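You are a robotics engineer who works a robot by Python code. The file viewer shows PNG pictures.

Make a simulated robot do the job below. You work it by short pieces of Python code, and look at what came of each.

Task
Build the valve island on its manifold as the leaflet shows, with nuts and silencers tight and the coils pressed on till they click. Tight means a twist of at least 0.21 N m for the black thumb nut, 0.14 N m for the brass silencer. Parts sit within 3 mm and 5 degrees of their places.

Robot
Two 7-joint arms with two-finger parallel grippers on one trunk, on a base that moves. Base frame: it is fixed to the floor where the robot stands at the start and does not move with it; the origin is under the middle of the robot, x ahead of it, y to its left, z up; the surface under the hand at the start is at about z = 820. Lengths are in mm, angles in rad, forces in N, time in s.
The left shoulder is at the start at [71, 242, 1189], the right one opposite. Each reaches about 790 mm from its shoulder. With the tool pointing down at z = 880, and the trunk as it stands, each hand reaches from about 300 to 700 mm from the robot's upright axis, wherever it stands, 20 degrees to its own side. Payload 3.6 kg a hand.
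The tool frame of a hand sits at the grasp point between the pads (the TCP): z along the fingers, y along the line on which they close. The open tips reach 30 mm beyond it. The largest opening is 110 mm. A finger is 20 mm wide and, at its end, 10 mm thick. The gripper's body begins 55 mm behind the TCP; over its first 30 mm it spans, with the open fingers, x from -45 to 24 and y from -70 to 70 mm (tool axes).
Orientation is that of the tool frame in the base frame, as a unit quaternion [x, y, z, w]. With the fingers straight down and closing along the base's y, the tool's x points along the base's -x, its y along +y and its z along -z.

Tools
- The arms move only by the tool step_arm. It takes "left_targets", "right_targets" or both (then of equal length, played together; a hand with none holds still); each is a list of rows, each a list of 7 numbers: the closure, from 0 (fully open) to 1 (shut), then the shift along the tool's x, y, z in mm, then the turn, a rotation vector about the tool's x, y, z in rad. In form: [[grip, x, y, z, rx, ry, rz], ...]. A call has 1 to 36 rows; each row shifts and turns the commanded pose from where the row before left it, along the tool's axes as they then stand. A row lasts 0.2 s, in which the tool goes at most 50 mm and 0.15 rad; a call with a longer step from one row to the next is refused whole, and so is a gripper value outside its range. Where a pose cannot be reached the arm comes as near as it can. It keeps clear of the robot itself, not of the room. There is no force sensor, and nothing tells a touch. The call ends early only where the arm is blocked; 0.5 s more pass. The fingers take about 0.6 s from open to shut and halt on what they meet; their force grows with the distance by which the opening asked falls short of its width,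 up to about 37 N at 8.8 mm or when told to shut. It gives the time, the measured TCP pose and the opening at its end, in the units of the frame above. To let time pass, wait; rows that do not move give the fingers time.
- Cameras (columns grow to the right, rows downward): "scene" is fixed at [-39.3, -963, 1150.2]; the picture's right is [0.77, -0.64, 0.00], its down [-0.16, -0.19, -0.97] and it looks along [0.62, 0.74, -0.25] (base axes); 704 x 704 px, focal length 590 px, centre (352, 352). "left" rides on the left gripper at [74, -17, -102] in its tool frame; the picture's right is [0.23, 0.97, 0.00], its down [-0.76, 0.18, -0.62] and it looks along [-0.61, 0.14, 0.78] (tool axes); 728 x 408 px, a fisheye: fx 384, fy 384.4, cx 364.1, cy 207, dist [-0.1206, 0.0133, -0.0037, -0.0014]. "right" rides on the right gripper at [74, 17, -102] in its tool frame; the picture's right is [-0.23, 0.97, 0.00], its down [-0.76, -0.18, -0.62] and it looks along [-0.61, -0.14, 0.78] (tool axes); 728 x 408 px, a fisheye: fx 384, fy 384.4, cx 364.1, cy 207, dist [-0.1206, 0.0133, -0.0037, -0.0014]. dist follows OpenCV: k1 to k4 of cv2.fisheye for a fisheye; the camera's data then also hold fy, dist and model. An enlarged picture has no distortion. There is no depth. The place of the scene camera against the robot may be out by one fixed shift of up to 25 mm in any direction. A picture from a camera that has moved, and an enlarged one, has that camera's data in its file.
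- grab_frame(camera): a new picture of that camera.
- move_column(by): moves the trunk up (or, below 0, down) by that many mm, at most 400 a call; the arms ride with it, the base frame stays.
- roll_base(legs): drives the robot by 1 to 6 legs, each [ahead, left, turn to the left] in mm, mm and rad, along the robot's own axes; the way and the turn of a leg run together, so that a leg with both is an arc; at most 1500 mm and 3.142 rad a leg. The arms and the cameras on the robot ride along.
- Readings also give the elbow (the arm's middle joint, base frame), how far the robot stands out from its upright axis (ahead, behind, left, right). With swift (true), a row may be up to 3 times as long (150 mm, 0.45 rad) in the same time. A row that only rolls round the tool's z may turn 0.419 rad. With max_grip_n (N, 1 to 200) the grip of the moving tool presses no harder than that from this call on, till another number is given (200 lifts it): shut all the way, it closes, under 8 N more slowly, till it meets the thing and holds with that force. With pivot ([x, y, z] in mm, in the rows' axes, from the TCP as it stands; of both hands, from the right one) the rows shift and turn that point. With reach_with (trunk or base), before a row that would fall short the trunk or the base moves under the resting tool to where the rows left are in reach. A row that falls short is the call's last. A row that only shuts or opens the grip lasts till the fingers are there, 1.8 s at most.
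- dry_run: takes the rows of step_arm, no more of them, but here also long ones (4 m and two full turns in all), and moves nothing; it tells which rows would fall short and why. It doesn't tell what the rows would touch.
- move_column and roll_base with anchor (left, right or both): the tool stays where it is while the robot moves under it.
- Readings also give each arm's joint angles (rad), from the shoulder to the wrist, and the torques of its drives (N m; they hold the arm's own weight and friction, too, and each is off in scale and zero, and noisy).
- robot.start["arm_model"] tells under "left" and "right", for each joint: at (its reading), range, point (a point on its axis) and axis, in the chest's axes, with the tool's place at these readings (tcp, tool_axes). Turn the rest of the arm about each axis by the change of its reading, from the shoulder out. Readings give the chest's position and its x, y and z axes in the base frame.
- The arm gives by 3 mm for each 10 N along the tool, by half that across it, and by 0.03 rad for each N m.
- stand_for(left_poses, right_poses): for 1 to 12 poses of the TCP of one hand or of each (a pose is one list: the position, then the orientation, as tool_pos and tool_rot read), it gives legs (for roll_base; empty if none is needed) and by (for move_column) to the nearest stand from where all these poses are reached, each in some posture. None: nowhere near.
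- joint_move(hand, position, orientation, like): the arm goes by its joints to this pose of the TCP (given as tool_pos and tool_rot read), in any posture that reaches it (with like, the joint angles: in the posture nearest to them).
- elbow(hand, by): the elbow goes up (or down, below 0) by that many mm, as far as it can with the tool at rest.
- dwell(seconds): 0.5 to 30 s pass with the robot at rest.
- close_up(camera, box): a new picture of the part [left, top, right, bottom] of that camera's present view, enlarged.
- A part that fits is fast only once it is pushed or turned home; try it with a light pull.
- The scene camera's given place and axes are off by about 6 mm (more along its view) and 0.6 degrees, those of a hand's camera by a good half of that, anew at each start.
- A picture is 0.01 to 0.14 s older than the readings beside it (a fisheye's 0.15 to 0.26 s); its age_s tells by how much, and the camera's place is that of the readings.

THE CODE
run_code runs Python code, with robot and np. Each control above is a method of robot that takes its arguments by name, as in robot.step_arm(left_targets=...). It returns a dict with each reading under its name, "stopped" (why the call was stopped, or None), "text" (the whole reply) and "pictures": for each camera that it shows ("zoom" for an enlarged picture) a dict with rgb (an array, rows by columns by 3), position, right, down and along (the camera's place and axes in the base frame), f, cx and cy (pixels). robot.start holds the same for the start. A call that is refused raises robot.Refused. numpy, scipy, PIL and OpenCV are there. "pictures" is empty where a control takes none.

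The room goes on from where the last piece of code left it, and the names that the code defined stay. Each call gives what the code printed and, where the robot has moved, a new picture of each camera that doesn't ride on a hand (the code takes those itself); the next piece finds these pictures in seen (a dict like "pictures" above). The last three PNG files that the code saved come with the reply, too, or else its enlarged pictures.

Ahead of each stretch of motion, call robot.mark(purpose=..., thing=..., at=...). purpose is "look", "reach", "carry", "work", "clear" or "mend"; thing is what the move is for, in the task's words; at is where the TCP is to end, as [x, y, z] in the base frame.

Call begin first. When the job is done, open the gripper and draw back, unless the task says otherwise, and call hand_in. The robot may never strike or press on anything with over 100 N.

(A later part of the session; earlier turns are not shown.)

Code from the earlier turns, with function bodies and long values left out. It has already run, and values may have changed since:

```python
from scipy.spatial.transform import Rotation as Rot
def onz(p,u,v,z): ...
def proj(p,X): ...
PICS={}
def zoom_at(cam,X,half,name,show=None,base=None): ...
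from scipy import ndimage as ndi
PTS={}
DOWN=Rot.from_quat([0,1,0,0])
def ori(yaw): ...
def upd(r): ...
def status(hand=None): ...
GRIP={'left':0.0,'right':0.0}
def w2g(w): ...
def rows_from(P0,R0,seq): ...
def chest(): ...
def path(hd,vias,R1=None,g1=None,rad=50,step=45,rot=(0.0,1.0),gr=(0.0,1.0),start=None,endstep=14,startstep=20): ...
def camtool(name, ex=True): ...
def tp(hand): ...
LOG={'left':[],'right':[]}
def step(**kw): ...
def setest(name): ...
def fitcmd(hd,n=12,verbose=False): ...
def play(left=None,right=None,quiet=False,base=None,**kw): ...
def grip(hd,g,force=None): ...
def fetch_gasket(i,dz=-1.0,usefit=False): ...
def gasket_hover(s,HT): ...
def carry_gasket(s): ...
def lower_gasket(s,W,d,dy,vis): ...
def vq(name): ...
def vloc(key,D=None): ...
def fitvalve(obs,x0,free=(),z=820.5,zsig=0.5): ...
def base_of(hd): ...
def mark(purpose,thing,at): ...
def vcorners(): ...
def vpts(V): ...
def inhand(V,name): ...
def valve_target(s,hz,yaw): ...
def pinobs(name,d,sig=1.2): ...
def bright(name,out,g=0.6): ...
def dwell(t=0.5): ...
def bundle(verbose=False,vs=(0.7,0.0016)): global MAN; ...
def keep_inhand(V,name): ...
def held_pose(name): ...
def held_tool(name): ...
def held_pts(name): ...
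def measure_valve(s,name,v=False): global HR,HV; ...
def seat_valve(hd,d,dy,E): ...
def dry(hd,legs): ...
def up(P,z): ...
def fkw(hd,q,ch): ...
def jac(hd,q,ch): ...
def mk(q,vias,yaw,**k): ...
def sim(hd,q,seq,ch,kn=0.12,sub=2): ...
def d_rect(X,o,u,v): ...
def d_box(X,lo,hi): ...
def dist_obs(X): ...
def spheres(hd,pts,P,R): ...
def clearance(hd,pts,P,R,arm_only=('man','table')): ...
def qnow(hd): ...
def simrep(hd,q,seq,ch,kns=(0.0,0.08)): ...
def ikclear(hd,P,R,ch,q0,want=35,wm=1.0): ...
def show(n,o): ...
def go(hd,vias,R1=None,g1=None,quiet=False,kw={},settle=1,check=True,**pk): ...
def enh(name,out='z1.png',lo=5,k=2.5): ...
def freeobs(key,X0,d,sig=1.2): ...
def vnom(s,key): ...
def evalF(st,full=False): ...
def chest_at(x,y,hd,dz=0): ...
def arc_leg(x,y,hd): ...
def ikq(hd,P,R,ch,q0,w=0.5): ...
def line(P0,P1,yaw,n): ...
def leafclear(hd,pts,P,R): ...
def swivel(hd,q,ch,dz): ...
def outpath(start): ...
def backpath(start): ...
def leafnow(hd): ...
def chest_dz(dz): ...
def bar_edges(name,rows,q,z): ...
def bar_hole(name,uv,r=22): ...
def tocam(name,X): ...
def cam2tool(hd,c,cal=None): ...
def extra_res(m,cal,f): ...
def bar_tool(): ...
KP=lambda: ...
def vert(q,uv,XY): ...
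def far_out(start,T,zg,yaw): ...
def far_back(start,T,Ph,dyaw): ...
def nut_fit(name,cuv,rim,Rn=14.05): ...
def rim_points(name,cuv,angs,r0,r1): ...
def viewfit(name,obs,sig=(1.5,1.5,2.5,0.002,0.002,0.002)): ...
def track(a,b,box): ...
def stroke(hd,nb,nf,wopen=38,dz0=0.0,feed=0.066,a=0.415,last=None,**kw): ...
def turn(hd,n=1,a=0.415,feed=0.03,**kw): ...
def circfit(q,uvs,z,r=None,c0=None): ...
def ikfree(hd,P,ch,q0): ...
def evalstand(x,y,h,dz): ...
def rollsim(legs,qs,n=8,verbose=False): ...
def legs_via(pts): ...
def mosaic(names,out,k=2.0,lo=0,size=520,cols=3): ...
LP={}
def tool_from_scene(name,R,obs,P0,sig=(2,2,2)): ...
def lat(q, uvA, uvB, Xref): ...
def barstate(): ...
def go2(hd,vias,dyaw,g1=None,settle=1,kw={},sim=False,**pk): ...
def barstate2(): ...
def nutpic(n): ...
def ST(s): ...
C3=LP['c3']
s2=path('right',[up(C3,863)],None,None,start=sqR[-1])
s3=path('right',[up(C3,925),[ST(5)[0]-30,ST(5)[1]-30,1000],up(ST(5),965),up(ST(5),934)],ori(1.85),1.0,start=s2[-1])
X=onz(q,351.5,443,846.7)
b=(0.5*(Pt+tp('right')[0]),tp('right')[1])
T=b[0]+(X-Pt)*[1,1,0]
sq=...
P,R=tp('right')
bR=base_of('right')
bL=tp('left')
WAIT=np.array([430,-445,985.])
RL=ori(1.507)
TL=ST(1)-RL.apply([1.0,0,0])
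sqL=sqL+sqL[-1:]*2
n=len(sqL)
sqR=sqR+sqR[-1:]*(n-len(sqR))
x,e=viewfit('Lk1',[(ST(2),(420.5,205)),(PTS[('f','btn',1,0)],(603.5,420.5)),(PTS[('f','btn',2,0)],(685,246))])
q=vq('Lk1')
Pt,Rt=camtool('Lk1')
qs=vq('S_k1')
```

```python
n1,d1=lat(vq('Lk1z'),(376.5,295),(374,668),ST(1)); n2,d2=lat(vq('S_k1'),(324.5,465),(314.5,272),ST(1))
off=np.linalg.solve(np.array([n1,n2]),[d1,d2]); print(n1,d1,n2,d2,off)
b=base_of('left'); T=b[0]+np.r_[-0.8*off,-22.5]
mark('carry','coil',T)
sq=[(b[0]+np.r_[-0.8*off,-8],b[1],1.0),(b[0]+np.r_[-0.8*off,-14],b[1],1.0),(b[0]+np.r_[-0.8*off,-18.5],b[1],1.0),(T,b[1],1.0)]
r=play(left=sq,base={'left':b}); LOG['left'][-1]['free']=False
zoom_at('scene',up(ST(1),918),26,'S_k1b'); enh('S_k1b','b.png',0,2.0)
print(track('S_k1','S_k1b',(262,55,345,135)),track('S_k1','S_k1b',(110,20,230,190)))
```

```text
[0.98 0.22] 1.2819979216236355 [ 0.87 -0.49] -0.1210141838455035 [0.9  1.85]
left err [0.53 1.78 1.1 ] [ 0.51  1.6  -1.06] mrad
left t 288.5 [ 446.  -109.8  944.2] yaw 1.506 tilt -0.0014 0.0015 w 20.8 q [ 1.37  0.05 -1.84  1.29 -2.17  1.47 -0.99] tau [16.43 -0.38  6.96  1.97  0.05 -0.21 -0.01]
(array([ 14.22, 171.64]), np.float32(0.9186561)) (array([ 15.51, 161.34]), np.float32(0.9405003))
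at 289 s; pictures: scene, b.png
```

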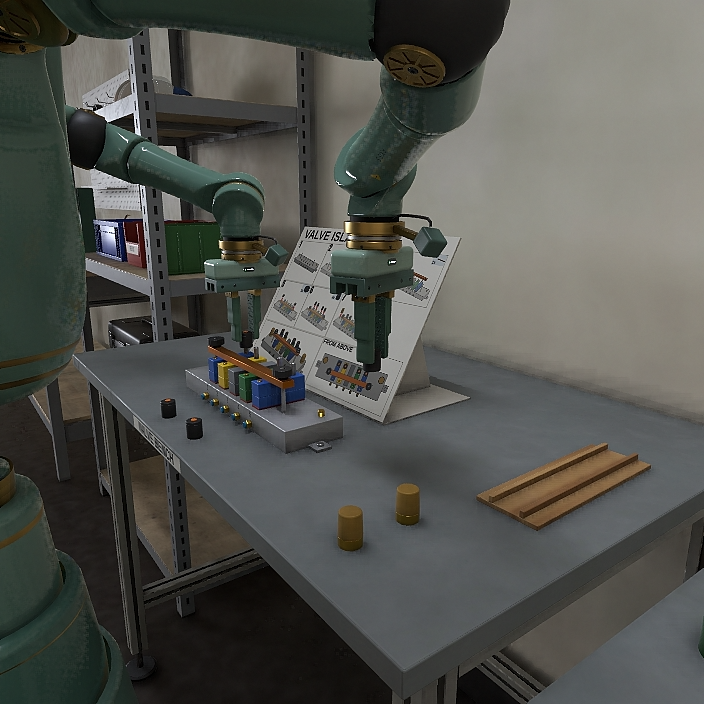

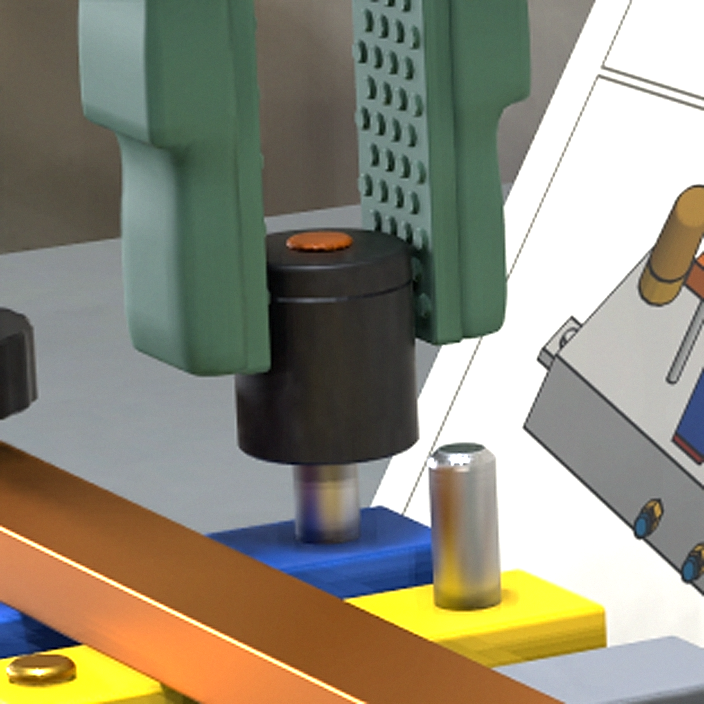

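```python
mark('work','coil',up(T,931))
def press(hd,dz,n=1,g=1.0):
    r=step(**{hd+'_targets':[[g,0,0,dz/n,0,0,0]]*n})
    if LOG[hd]: LOG[hd][-1]['free']=False
    print('t',r['time'],'z',r[hd+'_tool_pos'],'tau',np.array(r[hd+'_joint torques']),r['stopped']); return r
def coilz(s,ref,name,box=(262,55,345,135)):
    zoom_at('scene',up(ST(s),918),26,name); d,c=track(ref,name,box); return d,c
press('left',12.5,3)
print(coilz(1,'S_k1','S_k1c')); enh('S_k1c','b.png',0,2.0)
```

```text
t 289.4 z [445.6, -110.0, 934.3] tau [15.26 -0.24  6.65  1.96 -0.09 -0.42  0.  ] None
(array([ 18.26, 257.77]), np.float32(0.89516425))
at 289 s; pictures: scene, b.png
```

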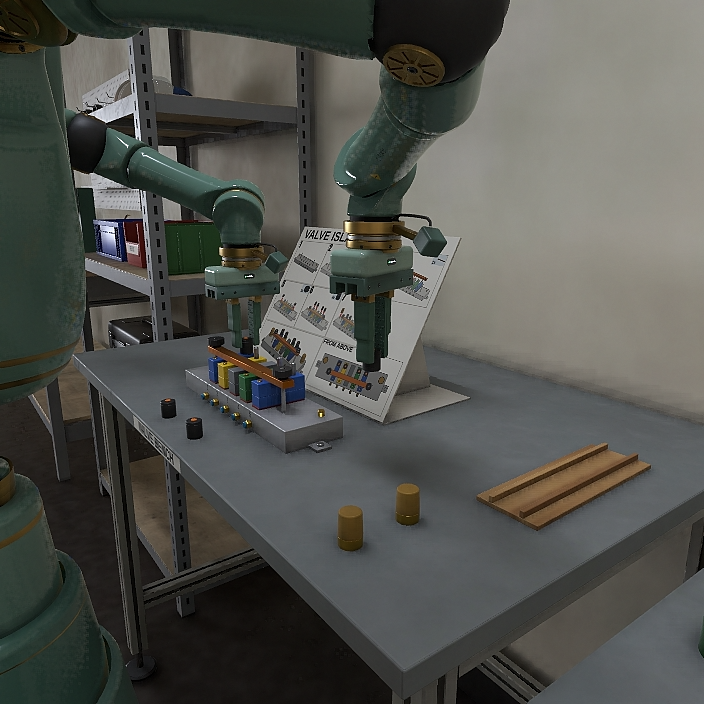

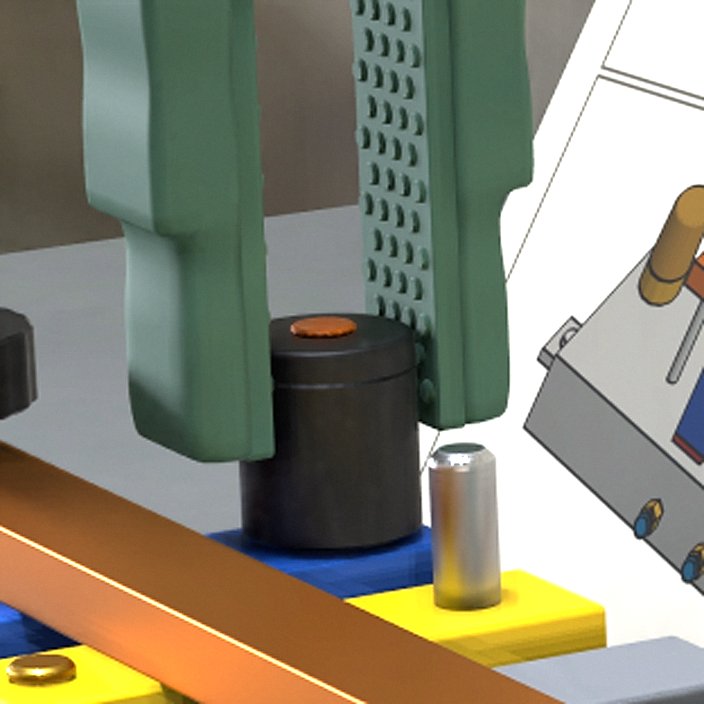

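```python
press('left',4.0,2)
print(coilz(1,'S_k1c','S_k1d',(280,313,363,393)),track('S_k1c','S_k1d',(125,240,240,440)),track('S_k1c','S_k1d',(290,520,400,590))); enh('S_k1d','b.png',0,2.0)
```

```text
t 289.9 z [445.4, -111.4, 933.3] tau [11.5  -1.77  5.14  1.27 -0.26 -1.15 -0.08] None
(array([-4.49,  5.91]), np.float32(0.9705005)) (array([-4.57,  3.57]), np.float32(0.9844733)) (array([-0.9, -0.1]), np.float32(0.97177356))
at 290 s; pictures: scene, b.png
```

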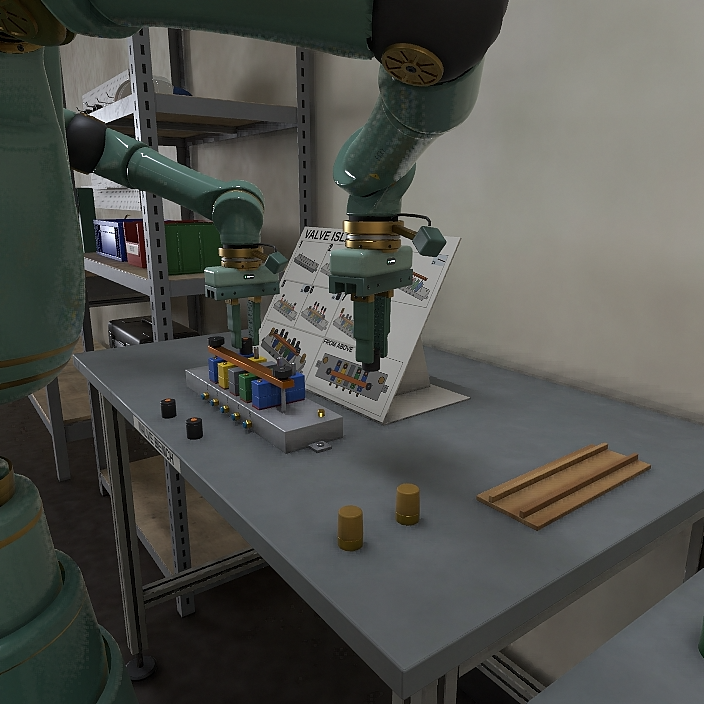

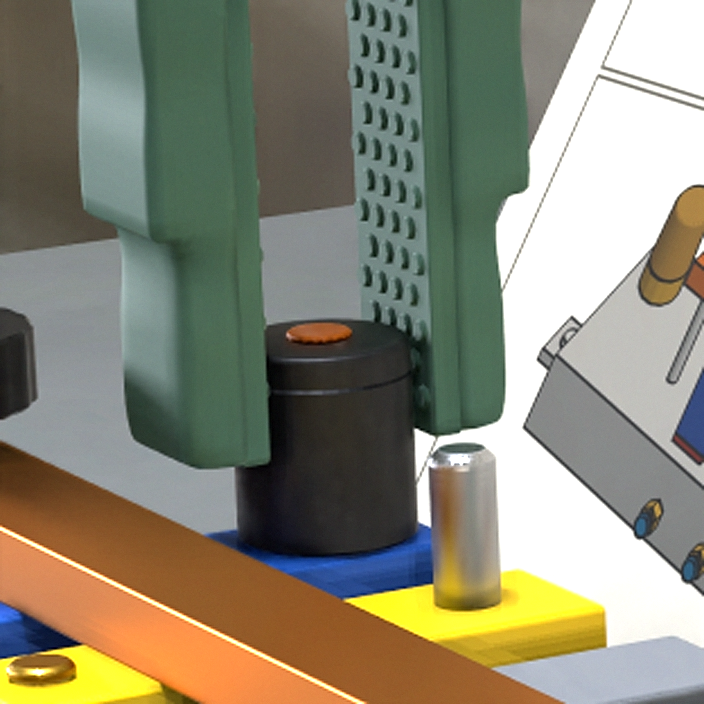

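```python
press('left',-7.0,2)
print(coilz(1,'S_k1d','S_k1e',(275,318,358,398)),track('S_k1d','S_k1e',(120,245,235,445))); enh('S_k1e','b.png',0,2.0)
```

```text
t 290.5 z [445.4, -111.4, 933.3] tau [19.58 -2.94  9.82  1.92  0.01 -0.77 -0.04] None
(array([ 0.09, -0.05]), np.float32(0.99627197)) (array([ 0.11, -0.16]), np.float32(0.9973734))
at 291 s; pictures: scene, b.png
```

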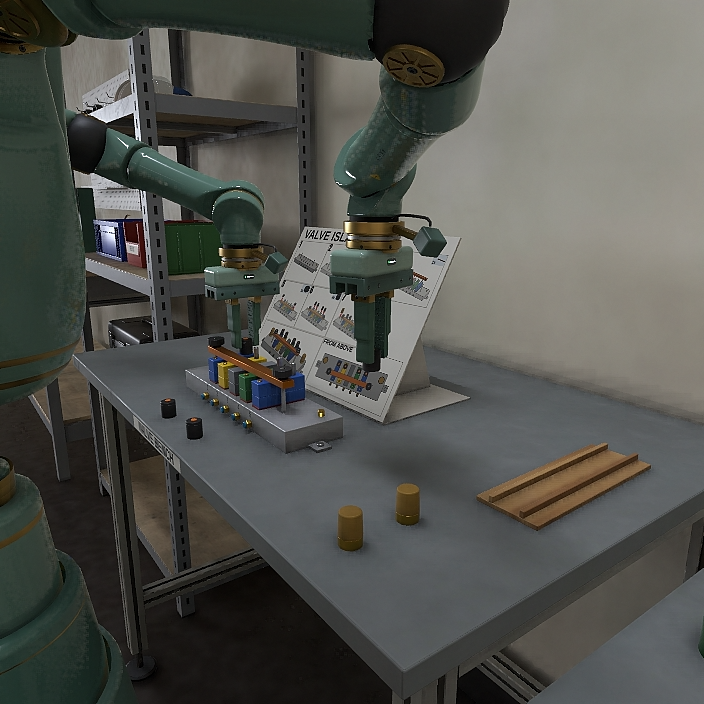

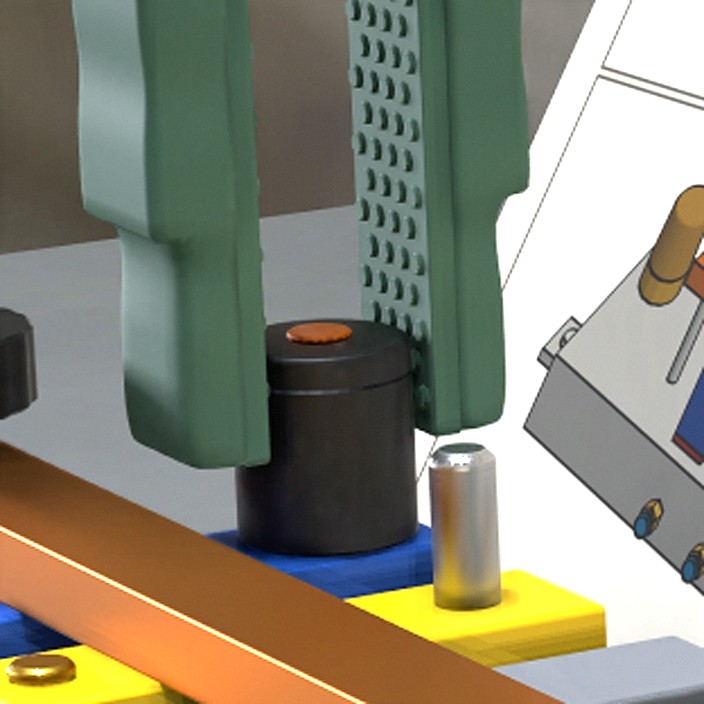

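```python
mark('clear','coil',(445.5,-111.5,965))
grip('left',w2g(29)); LOG['left'][-1]['free']=True
b=base_of('left'); C1=LP['c1']
vias=[up(b[0],975),[C1[0]+10,C1[1],970],up(C1,915)]
sq=path('left',vias,ori(1.507),w2g(40),start=(b[0],b[1],GRIP['left']),rad=[25,40],gr=(0.25,0.6)); o=simrep('left',qnow('left'),sq,chest())
mark('reach','coil',up(C1,915))
r=go('left',vias,ori(1.507),w2g(40),rad=[25,40],gr=(0.25,0.6),settle=2)
zoom_at('left',C1,60,'Lc1'); enh('Lc1','a.png',5,2.5); print(proj(vq('Lc1'),C1))
def dotpx(name,near=None,rad=None):
    im=np.asarray(PICS[name]['rgb']).astype(float); m=(im[...,0]>1.6*im[...,1])&(im[...,0]>2.5*im[...,2])&(im[...,0]>45)
    lab,n=ndi.label(ndi.binary_opening(m,iterations=2)); out=[]
    for i in range(1,n+1):
        ys,xs=np.nonzero(ndi.binary_fill_holes(lab==i))
        if len(xs)>200: out.append((xs.mean()+.5,ys.mean()+.5,len(xs),xs.max()-xs.min()+1))
    if near is not None: out.sort(key=lambda t:np.hypot(t[0]-near[0],t[1]-near[1]))
    return out
print(dotpx('Lc1'))
```

```text
left t 291.3 [ 447.1 -112.3  936.2] yaw 1.506 tilt -0.0014 0.0015 w 28.9 q [ 1.35  0.04 -1.85  1.26 -2.17  1.45 -0.99] tau [14.82 -0.39  6.39  2.57 -0.02 -0.09 -0.02]
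  sim 0.00: clear 99 fin17 at 0/14 err 0.0 margin 0.41 q end [ 1.29  0.15 -1.96  1.82 -2.45  1.48 -0.49] elbow [ 274.17  141.03 1207.56]
  sim 0.08: clear 99 fin17 at 0/14 err 0.0 margin 0.44 q end [ 1.32  0.13 -2.    1.82 -2.42  1.44 -0.46] elbow [ 278.16  138.18 1215.59]
left err [-0.74 -0.53  0.  ] [ 1.37 -1.46 -2.7 ] mrad
left t 293.2 [ 298.2 -129.1  915. ] yaw 1.504 tilt -0.0015 -0.0014 w 39.7 q [ 1.29  0.15 -1.96  1.83 -2.46  1.49 -0.48] tau [12.77  0.13  6.75  3.36  0.04 -0.09 -0.08]
elbow [273.6, 139.9, 1207.2] rows 9
[[388.47 403.85]]
[(np.float64(387.8145935027773), np.float64(404.80937552600574), 5941, np.int64(90))]
at 293 s; pictures: scene, a.png
```

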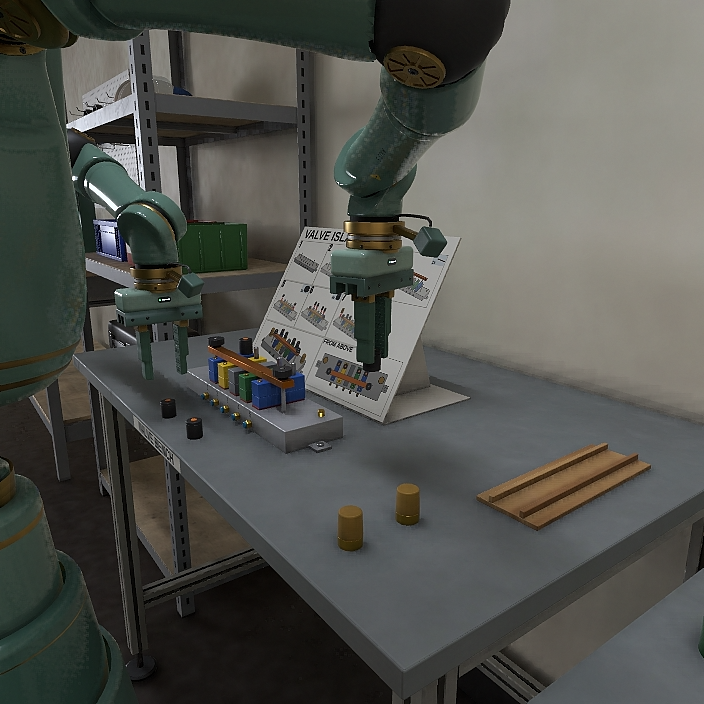

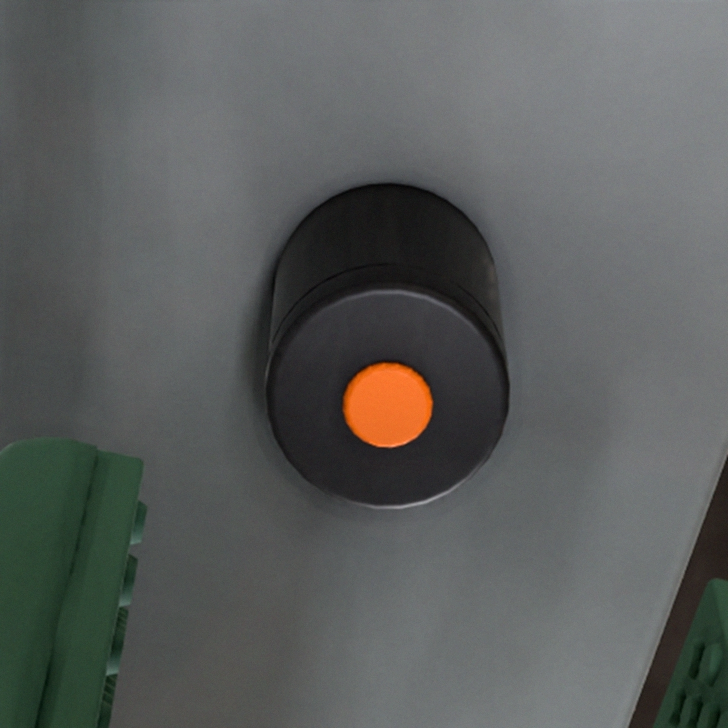

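```python
def pick_coil(hd,name,yaw):
    q=vq(name); Pt,Rt=camtool(name); u,v,_,_=dotpx(name,(364,420))[0]; X=onz(q,u,v,846.5)
    b=base_of(hd); T=b[0]+(X-Pt)*[1,1,0]*0.8; T[2]=863.3; print('offset',X-Pt,T)
    mark('reach','coil',T)
    go(hd,[up(T,885),T],ori(yaw),w2g(34),rad=8,settle=0)
    r=grip(hd,1.0,force=30); LOG[hd][-1]['free']=False
    assert 19<r[hd+'_grip_width']<22.5
    return T
def hover(hd,s,yaw,vias,name,**kw):
    T=up(ST(s),964); mark('carry','coil',T)
    go(hd,vias+[T],ori(yaw),1.0,settle=2,**kw)
    zoom_at(hd,ST(s)+np.array([0,0,8]),62,name); enh(name,'a.png',5,2.2)
    zoom_at('scene',up(ST(s),918),26,'S_'+name); enh('S_'+name,'b.png',0,2.0)
T=pick_coil('left','Lc1',1.507)
hover('left',2,1.507,[[T[0]+4,T[1],985],[ST(2)[0]-12,ST(2)[1],992]],'k2',rad=[60,25])
print(dotpx('k2'))
```

```text
offset [  0.48   1.31 -68.11] [ 299.11 -127.59  863.3 ]
left err [0.09 0.49 2.2 ] [ 1.37 -1.46 -2.7 ] mrad
left t 294.7 [ 299.2 -127.1  865.5] yaw 1.504 tilt -0.0015 -0.0014 w 33.7 q [ 1.19  0.13 -2.01  1.69 -2.5   1.4  -0.5 ] tau [12.42 -0.64  6.53  3.98  0.1  -0.02 -0.08]
elbow [260.5, 132.0, 1178.7] rows 3
left t 295.8 [ 299.4 -127.4  865. ] yaw 1.504 tilt -0.0014 0.0015 w 21.1 q [ 1.19  0.13 -2.01  1.69 -2.49  1.4  -0.5 ] tau [12.53 -0.67  6.11  3.86  0.08  0.02 -0.05]
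left err [-0.5  -0.39  0.4 ] [ 1.46  1.37 -2.7 ] mrad
left t 298.0 [ 442.4 -149.8  964.4] yaw 1.504 tilt -0.0014 0.0015 w 21.1 q [ 1.4  -0.04 -1.83  1.26 -2.16  1.51 -0.95] tau [15.33 -0.33  6.52  1.8   0.08 -0.04 -0.02]
elbow [297.3, 84.4, 1247.3] rows 10
[(np.float64(703.3374550604641), np.float64(348.97979082688744), 9179, np.int64(74)), (np.float64(419.4207102030889), np.float64(559.3308403259151), 8223, np.int64(109)), (np.float64(299.7671755725191), np.float64(719.9904580152672), 1048, np.int64(73))]
at 298 s; pictures: scene, a.png, b.png
```

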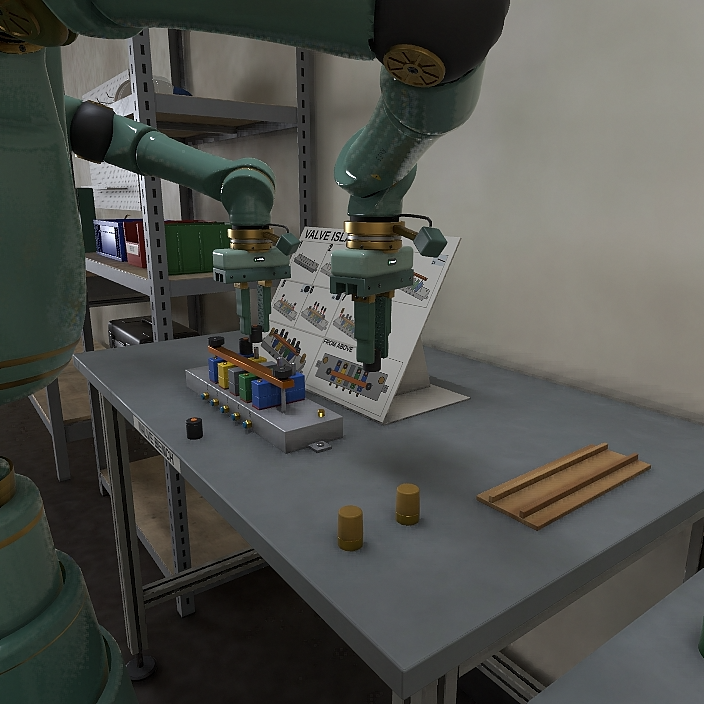

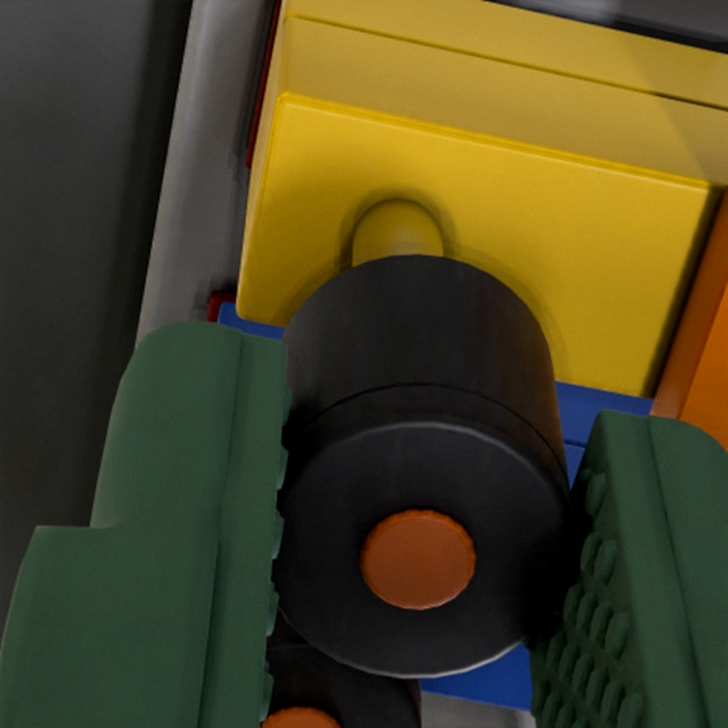

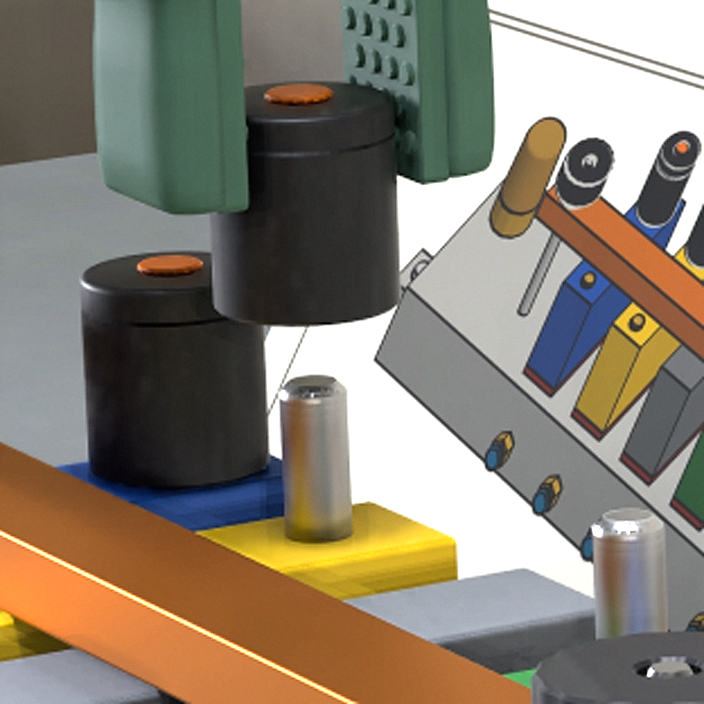

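```python
def coil_off(name,s,hs,hc,ss,sc):
    n1,d1=lat(vq(name),hs,hc,ST(s)); n2,d2=lat(vq('S_'+name),ss,sc,ST(s))
    off=np.linalg.solve(np.array([n1,n2]),[d1,d2]); zb=vert(vq('S_'+name),sc,ST(s))[2]
    print(n1,round(d1,2),n2,round(d2,2),'off',off,'bottom z',zb); return off,zb
off,zb=coil_off('k2',2,(398,245),(418.5,560),(316.2,464),(306.5,302))
def slide_on(hd,off,zb,zto=902.5,k=0.9):
    b=base_of(hd); D=zb-zto; d=np.r_[-k*off,0]; gap=zb-910.4
    zs=[max(gap-3,gap*0.6),gap+1.5,(gap+1.5+D)/2,D]
    sq=[(b[0]+d+[0,0,-z],b[1],1.0) for z in zs]; mark('carry','coil',sq[-1][0])
    r=play(**{hd:sq},base={hd:b}); LOG[hd][-1]['free']=False; return D
D=slide_on('left',off,zb)
d,c=coilz(2,'S_k2','S_k2b',(255,78,338,158)); print(d,c,'moved',d[1]/8.2,'of',D); enh('S_k2b','b.png',0,2.0)
```

```text
[0.98 0.19] -0.78 [ 0.86 -0.5 ] -0.34 off [-0.69 -0.52] bottom z 920.0230122742641
left err [-0.61  0.54 -0.42] [ 2.76  2.62 -0.77] mrad
left t 299.1 [ 442.8 -148.5  946.1] yaw 1.506 tilt -0.0027 0.0029 w 21.1 q [ 1.36 -0.06 -1.84  1.22 -2.16  1.48 -0.96] tau [16.06 -1.09  7.    1.58 -0.14 -0.25  0.01]
[ 12.53 136.33] 0.90382546 moved 16.62517663545725 of 17.523012274264147
at 299 s; pictures: scene, b.png
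```

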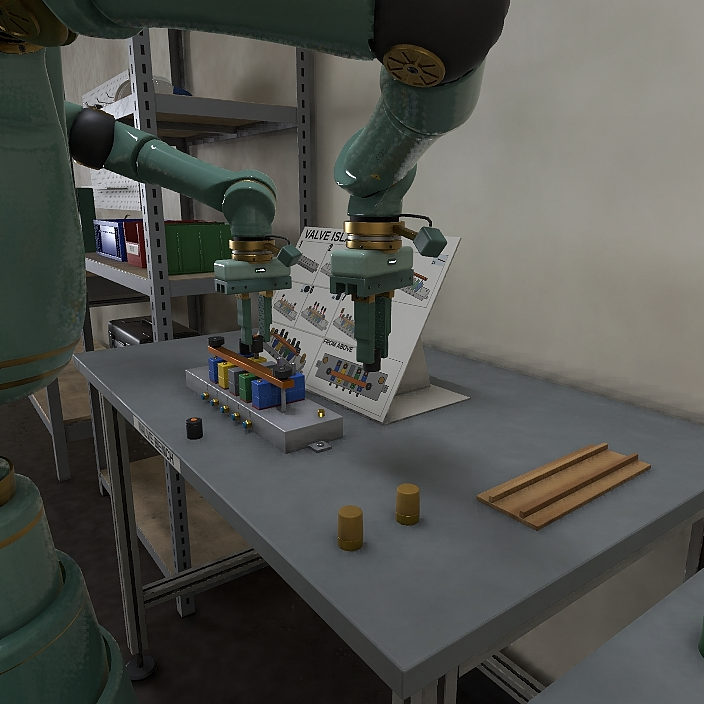

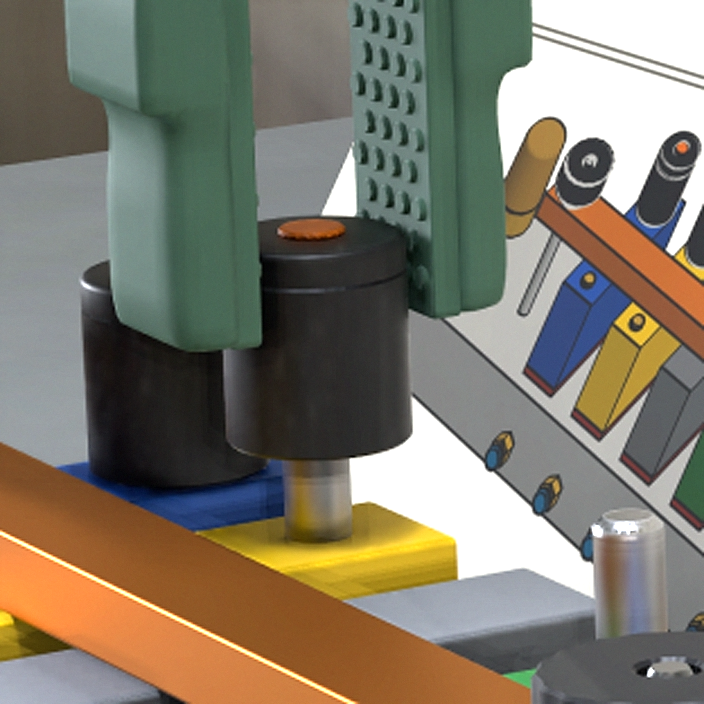

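```python
mark('work','coil',up(ST(2),935))
r=step(left_targets=[[1,0,0,z,0,0,0] for z in (5,5,3.6,2,1,0)]); LOG['left'][-1]['free']=False; status('left')
d,c=coilz(2,'S_k2b','S_k2c',(268,214,350,294)); print(d,c,'moved',d[1]/8.2)
press('left',-6.8,2)
print(coilz(2,'S_k2c','S_k2d',(272,305,355,385))); enh('S_k2d','b.png',0,2.0)
```

```text
left t 300.4 [ 442.3 -148.9  935.6] yaw 1.506 tilt -0.0014 0.0015 w 21.1 q [ 1.34 -0.07 -1.85  1.18 -2.17  1.46 -0.97] tau [12.26 -1.18  4.63  1.66 -0.21 -0.91 -0.02]
[-0.78 95.64] 0.8909503 moved 11.663691764924586
t 301.1 z [442.3, -148.9, 935.6] tau [16.11 -1.16  7.47  1.76 -0.07 -0.37 -0.07] None
(array([-0.08, -0.18]), np.float32(0.99727654))
at 301 s; pictures: scene, b.png
```

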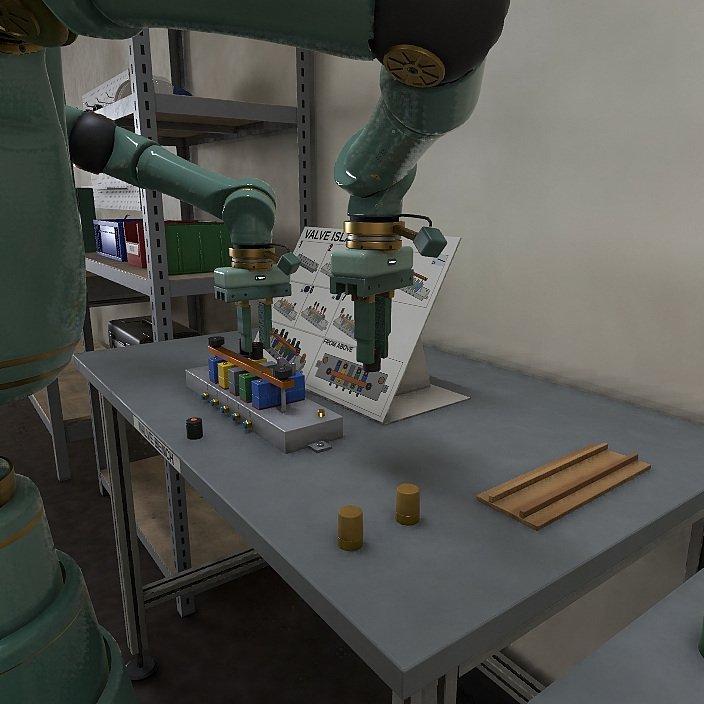

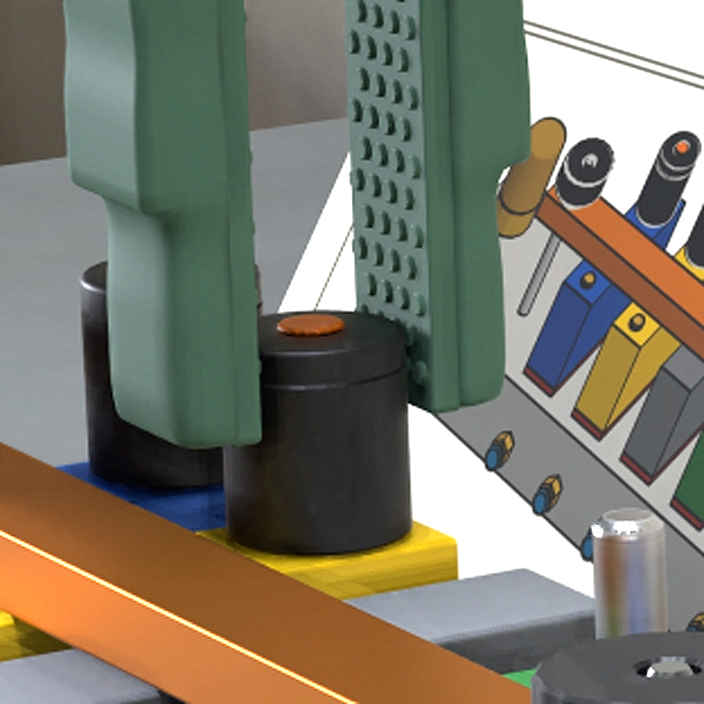

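```python
press('left',-1.5,1)
d,c=coilz(2,'S_k2c','S_k2e',(272,305,355,385)); print(d,c)
assert abs(d[1])<1.5
mark('clear','coil',up(ST(2),968))
grip('left',w2g(29)); LOG['left'][-1]['free']=True
zoom_at('scene',up(ST(2),918),26,'S_k2f'); print('coil',track('S_k2e','S_k2f',(272,305,355,385)),'finger',track('S_k2e','S_k2f',(415,230,505,415)))
b=base_of('left'); C2=LP['c2']
vias=[up(b[0],975),[C2[0]+10,C2[1]+5,970],up(C2,915)]
sq=path('left',vias,ori(1.507),w2g(40),start=(b[0],b[1],GRIP['left']),rad=[25,40],gr=(0.25,0.6))
s2=path('left',[up(C2,863)],None,None,start=sq[-1]); s3=path('left',[up(C2,985),[ST(4)[0]-12,ST(4)[1],992],up(ST(4),964),up(ST(4),928)],None,1.0,start=s2[-1],rad=[60,25,5])
o=simrep('left',qnow('left'),sq+s2+s3,chest()); print(robot.dry_run(left_targets=rows_from(*b,sq+s2+s3))['text'])
```

```text
t 301.7 z [443.5, -149.8, 939.2] tau [16.78 -1.01  6.96  1.49 -0.19 -0.12 -0.08] None
[  2.77 -29.27] 0.9534909
Traceback (most recent call last):
  File "code193", line 4, in <module>
    assert abs(d[1])<1.5
           ^^^^^^^^^^^^^
AssertionError
at 302 s; pictures: scene, 819_zoom.png
```

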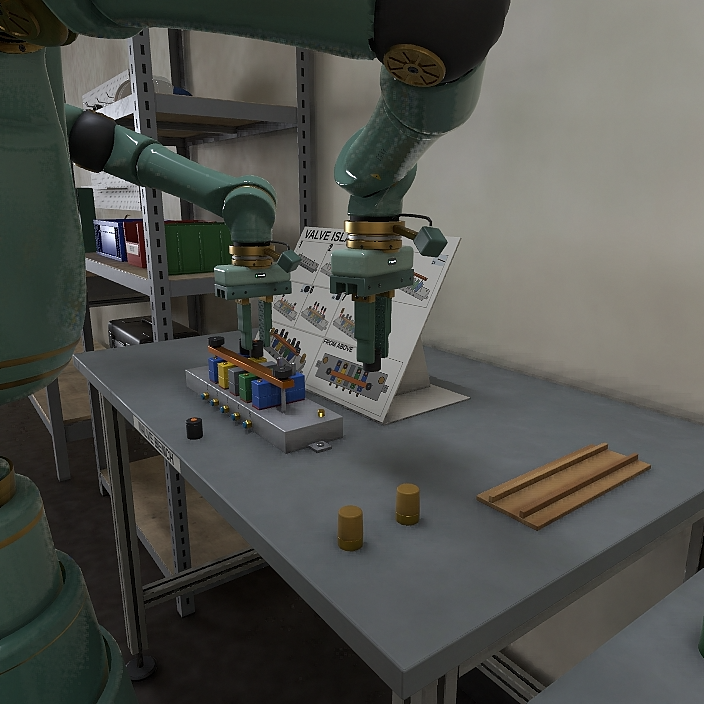

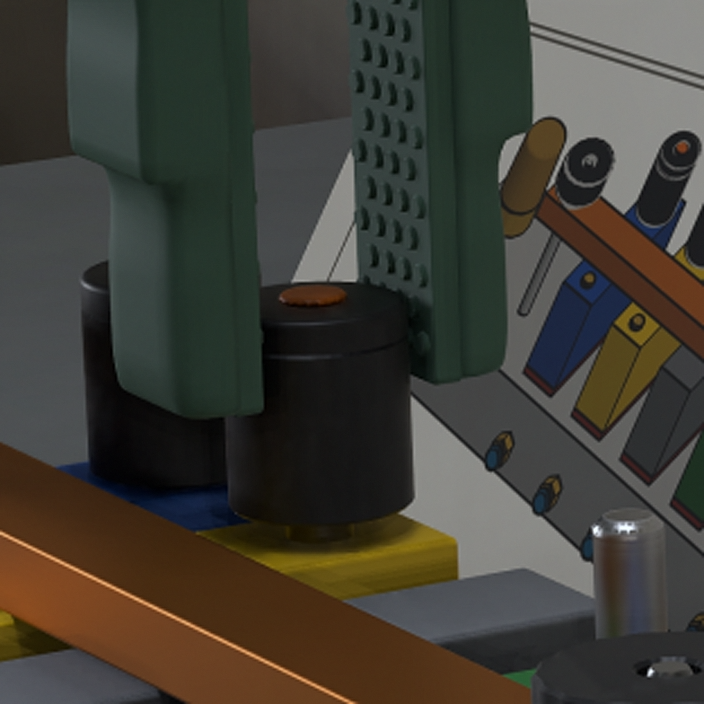

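```python
mark('mend','coil',up(ST(2),935))
r=step(left_targets=[[1,0,0,z,0,0,0] for z in (-8,-9.5,0)]); LOG['left'][-1]['free']=True
d,c=coilz(2,'S_k2c','S_k2g',(272,305,355,385)); print(d,c,'up',d[1]/8.2); enh('S_k2g','a.png',0,2.0)
h=-d[1]/8.2
r=step(left_targets=[[1,0,0,z,0,0,0] for z in (3.5,5.5,h-12,3,3,2,0)]); LOG['left'][-1]['free']=False; status('left')
print(coilz(2,'S_k2c','S_k2h',(272,305,355,385)))
press('left',-6.3,2)
print(coilz(2,'S_k2c','S_k2i',(272,305,355,385))); enh('S_k2i','b.png',0,2.0)
```

```text
[   4.28 -169.63] 0.84768605 up -20.68646486212568
left t 304.0 [ 443.7 -149.2  936.2] yaw 1.506 tilt -0.0014 0.0015 w 21.1 q [ 1.34 -0.07 -1.86  1.18 -2.16  1.46 -0.97] tau [11.67 -0.41  4.21  1.6  -0.03 -0.64  0.  ]
(array([ 0.12, -0.02]), np.float32(0.9982395))
t 304.7 z [443.8, -149.2, 936.2] tau [17.76 -0.47  7.64  2.09 -0.02 -0.13 -0.04] None
(array([ 0.1 , -0.22]), np.float32(0.99582285))
at 305 s; pictures: scene, a.png, b.png
```

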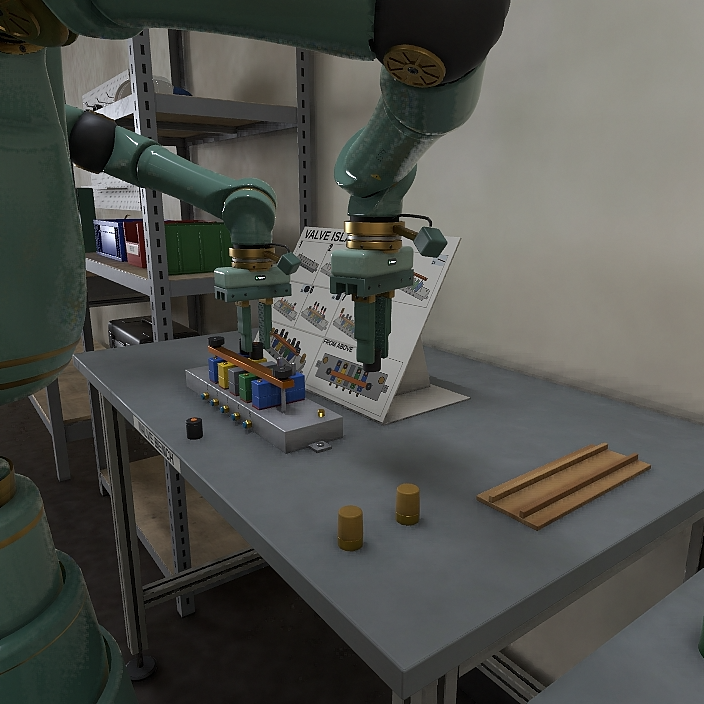

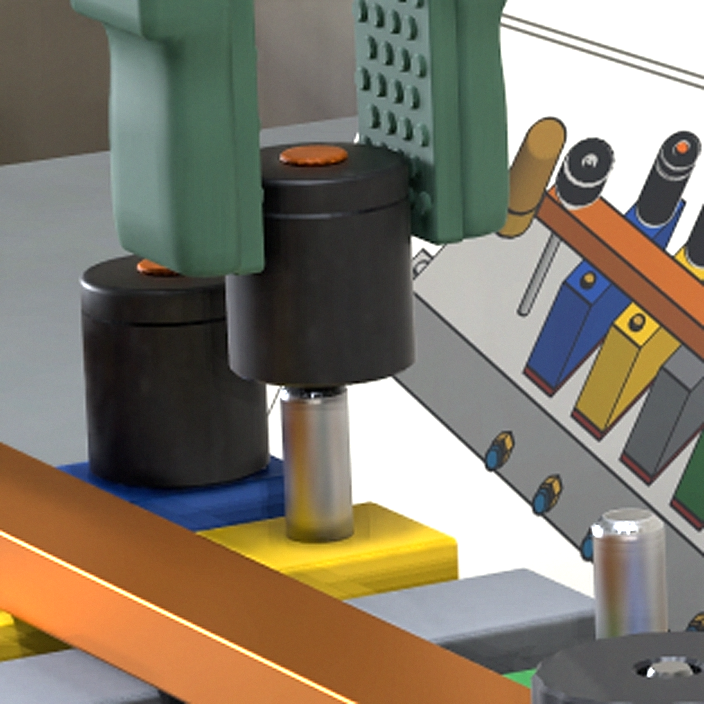

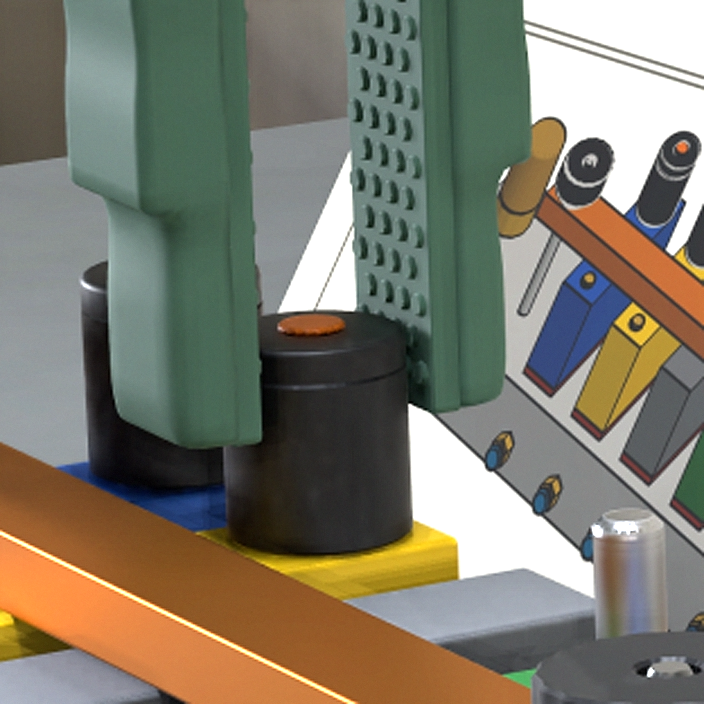

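```python
mark('clear','coil',up(ST(2),968))
grip('left',w2g(29)); LOG['left'][-1]['free']=True
zoom_at('scene',up(ST(2),918),26,'S_k2f'); print('coil',track('S_k2i','S_k2f',(272,305,355,385)),'finger',track('S_k2i','S_k2f',(440,230,505,415)),track('S_k2i','S_k2f',(110,250,240,450)))
b=base_of('left'); C2=LP['c2']
vias=[up(b[0],975),[C2[0]+10,C2[1]+5,970],up(C2,915)]
sq=path('left',vias,ori(1.507),w2g(40),start=(b[0],b[1],GRIP['left']),rad=[25,40],gr=(0.25,0.6))
s2=path('left',[up(C2,863)],None,None,start=sq[-1]); s3=path('left',[up(C2,985),[ST(4)[0]-12,ST(4)[1],992],up(ST(4),964),up(ST(4),928)],None,1.0,start=s2[-1],rad=[60,25,5])
o=simrep('left',qnow('left'),sq+s2+s3,chest()); print(robot.dry_run(left_targets=rows_from(*b,sq+s2+s3))['text'])
```

```text
left t 305.5 [ 442.1 -149.3  936.7] yaw 1.506 tilt -0.0014 0.0015 w 29.1 q [ 1.35 -0.06 -1.86  1.2  -2.16  1.46 -0.96] tau [15.15 -0.53  6.6   2.    0.05  0.   -0.08]
coil (array([ 0.01, -0.01]), np.float32(0.99616873)) finger (array([-94.81, 145.19]), np.float32(0.84994316)) (array([-22.11,  -1.15]), np.float32(0.8872804))
  sim 0.00: clear 91 man13 at 19/36 err 0.0 margin 0.09 q end [ 1.28 -0.31 -1.86  0.94 -2.16  1.47 -0.97] elbow [ 286.     -0.13 1217.17]
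  sim 0.08: clear 91 man13 at 19/36 err 0.0 margin 0.09 q end [ 1.3  -0.31 -1.9   0.94 -2.1   1.44 -0.96] elbow [ 287.57   -1.42 1222.37]
every row is in reach
at 306 s; pictures: scene, 833_zoom.png
```

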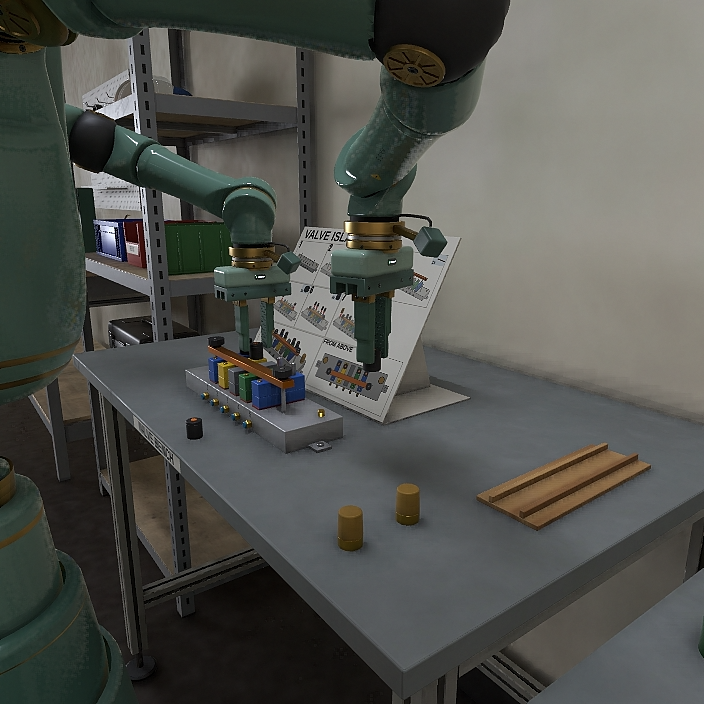

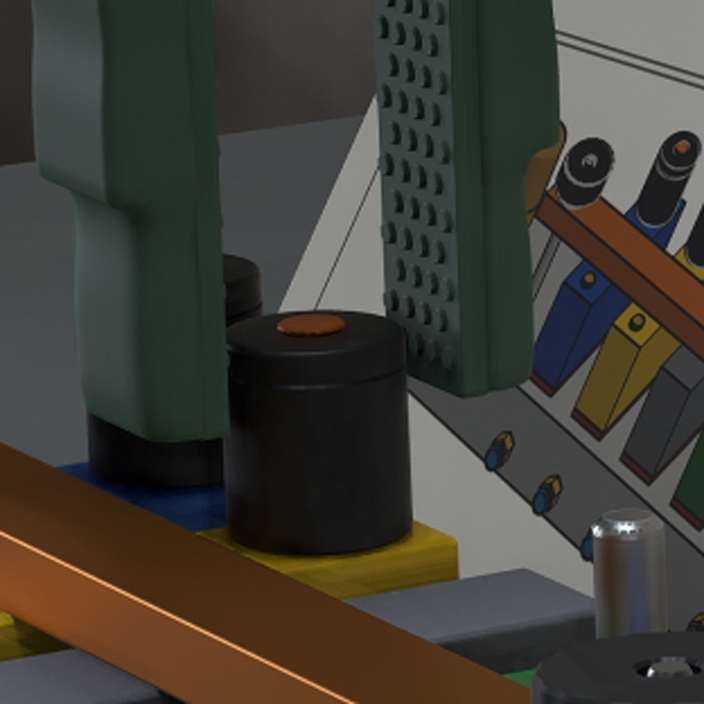

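```python
mark('reach','coil',up(C2,915))
r=go('left',vias,ori(1.507),w2g(40),rad=[25,40],gr=(0.25,0.6),settle=2)
zoom_at('left',C2,60,'Lc2'); enh('Lc2','a.png',5,2.5); print(proj(vq('Lc2'),C2),dotpx('Lc2'))
```

```text
left err [ 0.68 -0.99 -0.1 ] [-0.09 -2.83  2.95] mrad
left t 307.4 [ 294.8 -229.3  914.9] yaw 1.510 tilt -0.0001 -0.0028 w 39.9 q [ 1.24 -0.16 -1.94  1.58 -2.42  1.53 -0.45] tau [12.35 -1.95  6.91  3.34  0.02 -0.07  0.01]
elbow [280.5, 45.6, 1195.0] rows 9
[[389.66 401.37]] [(np.float64(388.0150490361853), np.float64(401.81535339871493), 5914, np.int64(90))]
at 307 s; pictures: scene, a.png
```

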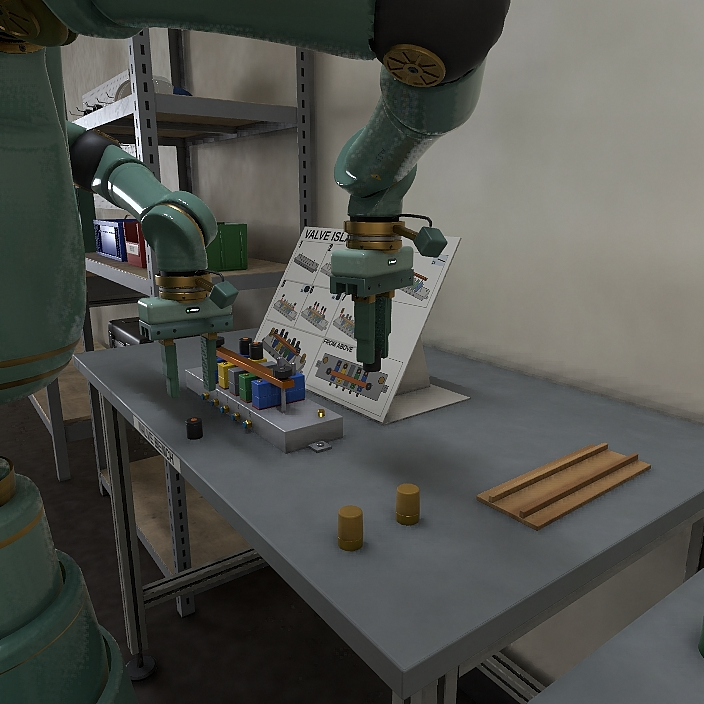

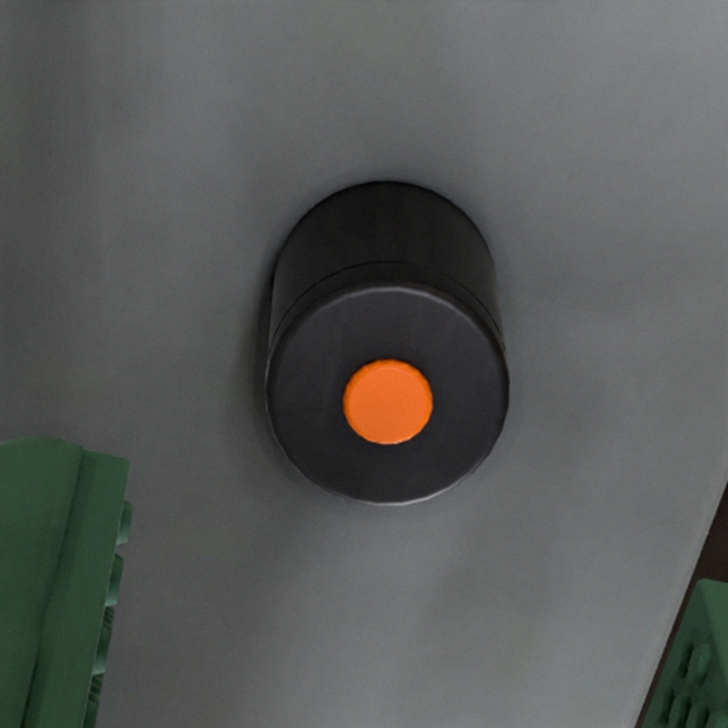

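```python
T=pick_coil('left','Lc2',1.507)
hover('left',4,1.507,[[T[0]+4,T[1],985],[ST(4)[0]-12,ST(4)[1],992]],'k4',rad=[60,25])
print(dotpx('k4'))
```

```text
offset [ -0.61   1.01 -68.36] [ 293.77 -227.65  863.3 ]
left err [0.33 1.05 0.  ] [-0.09 -2.83  1.58] mrad
left t 308.4 [ 294.1 -226.6  863.3] yaw 1.509 tilt -0.0001 -0.0028 w 34.8 q [ 1.13 -0.17 -2.    1.44 -2.45  1.43 -0.47] tau [11.37 -2.5   6.27  3.63 -0.05 -0.12 -0.06]
elbow [266.4, 35.8, 1167.9] rows 3
left t 309.2 [ 294.3 -226.4  863.8] yaw 1.509 tilt -0.0001 -0.0028 w 20.9 q [ 1.13 -0.17 -2.    1.44 -2.45  1.43 -0.47] tau [11.   -2.18  5.99  3.6   0.05  0.02 -0.03]
left err [1.76 1.51 1.2 ] [-0.09 -2.83  1.58] mrad
left t 311.4 [ 439.7 -224.2  965.2] yaw 1.509 tilt -0.0001 -0.0028 w 20.9 q [ 1.36 -0.27 -1.82  1.04 -2.15  1.53 -0.96] tau [14.71 -0.9   5.86  1.38 -0.03 -0.06  0.04]
elbow [292.9, 12.4, 1237.7] rows 10
[(np.float64(703.434762932535), np.float64(448.1384460071016), 14363, np.int64(82)), (np.float64(374.99568703681206), np.float64(614.9549872433483), 8231, np.int64(110))]
at 311 s; pictures: scene, a.png, b.png
```

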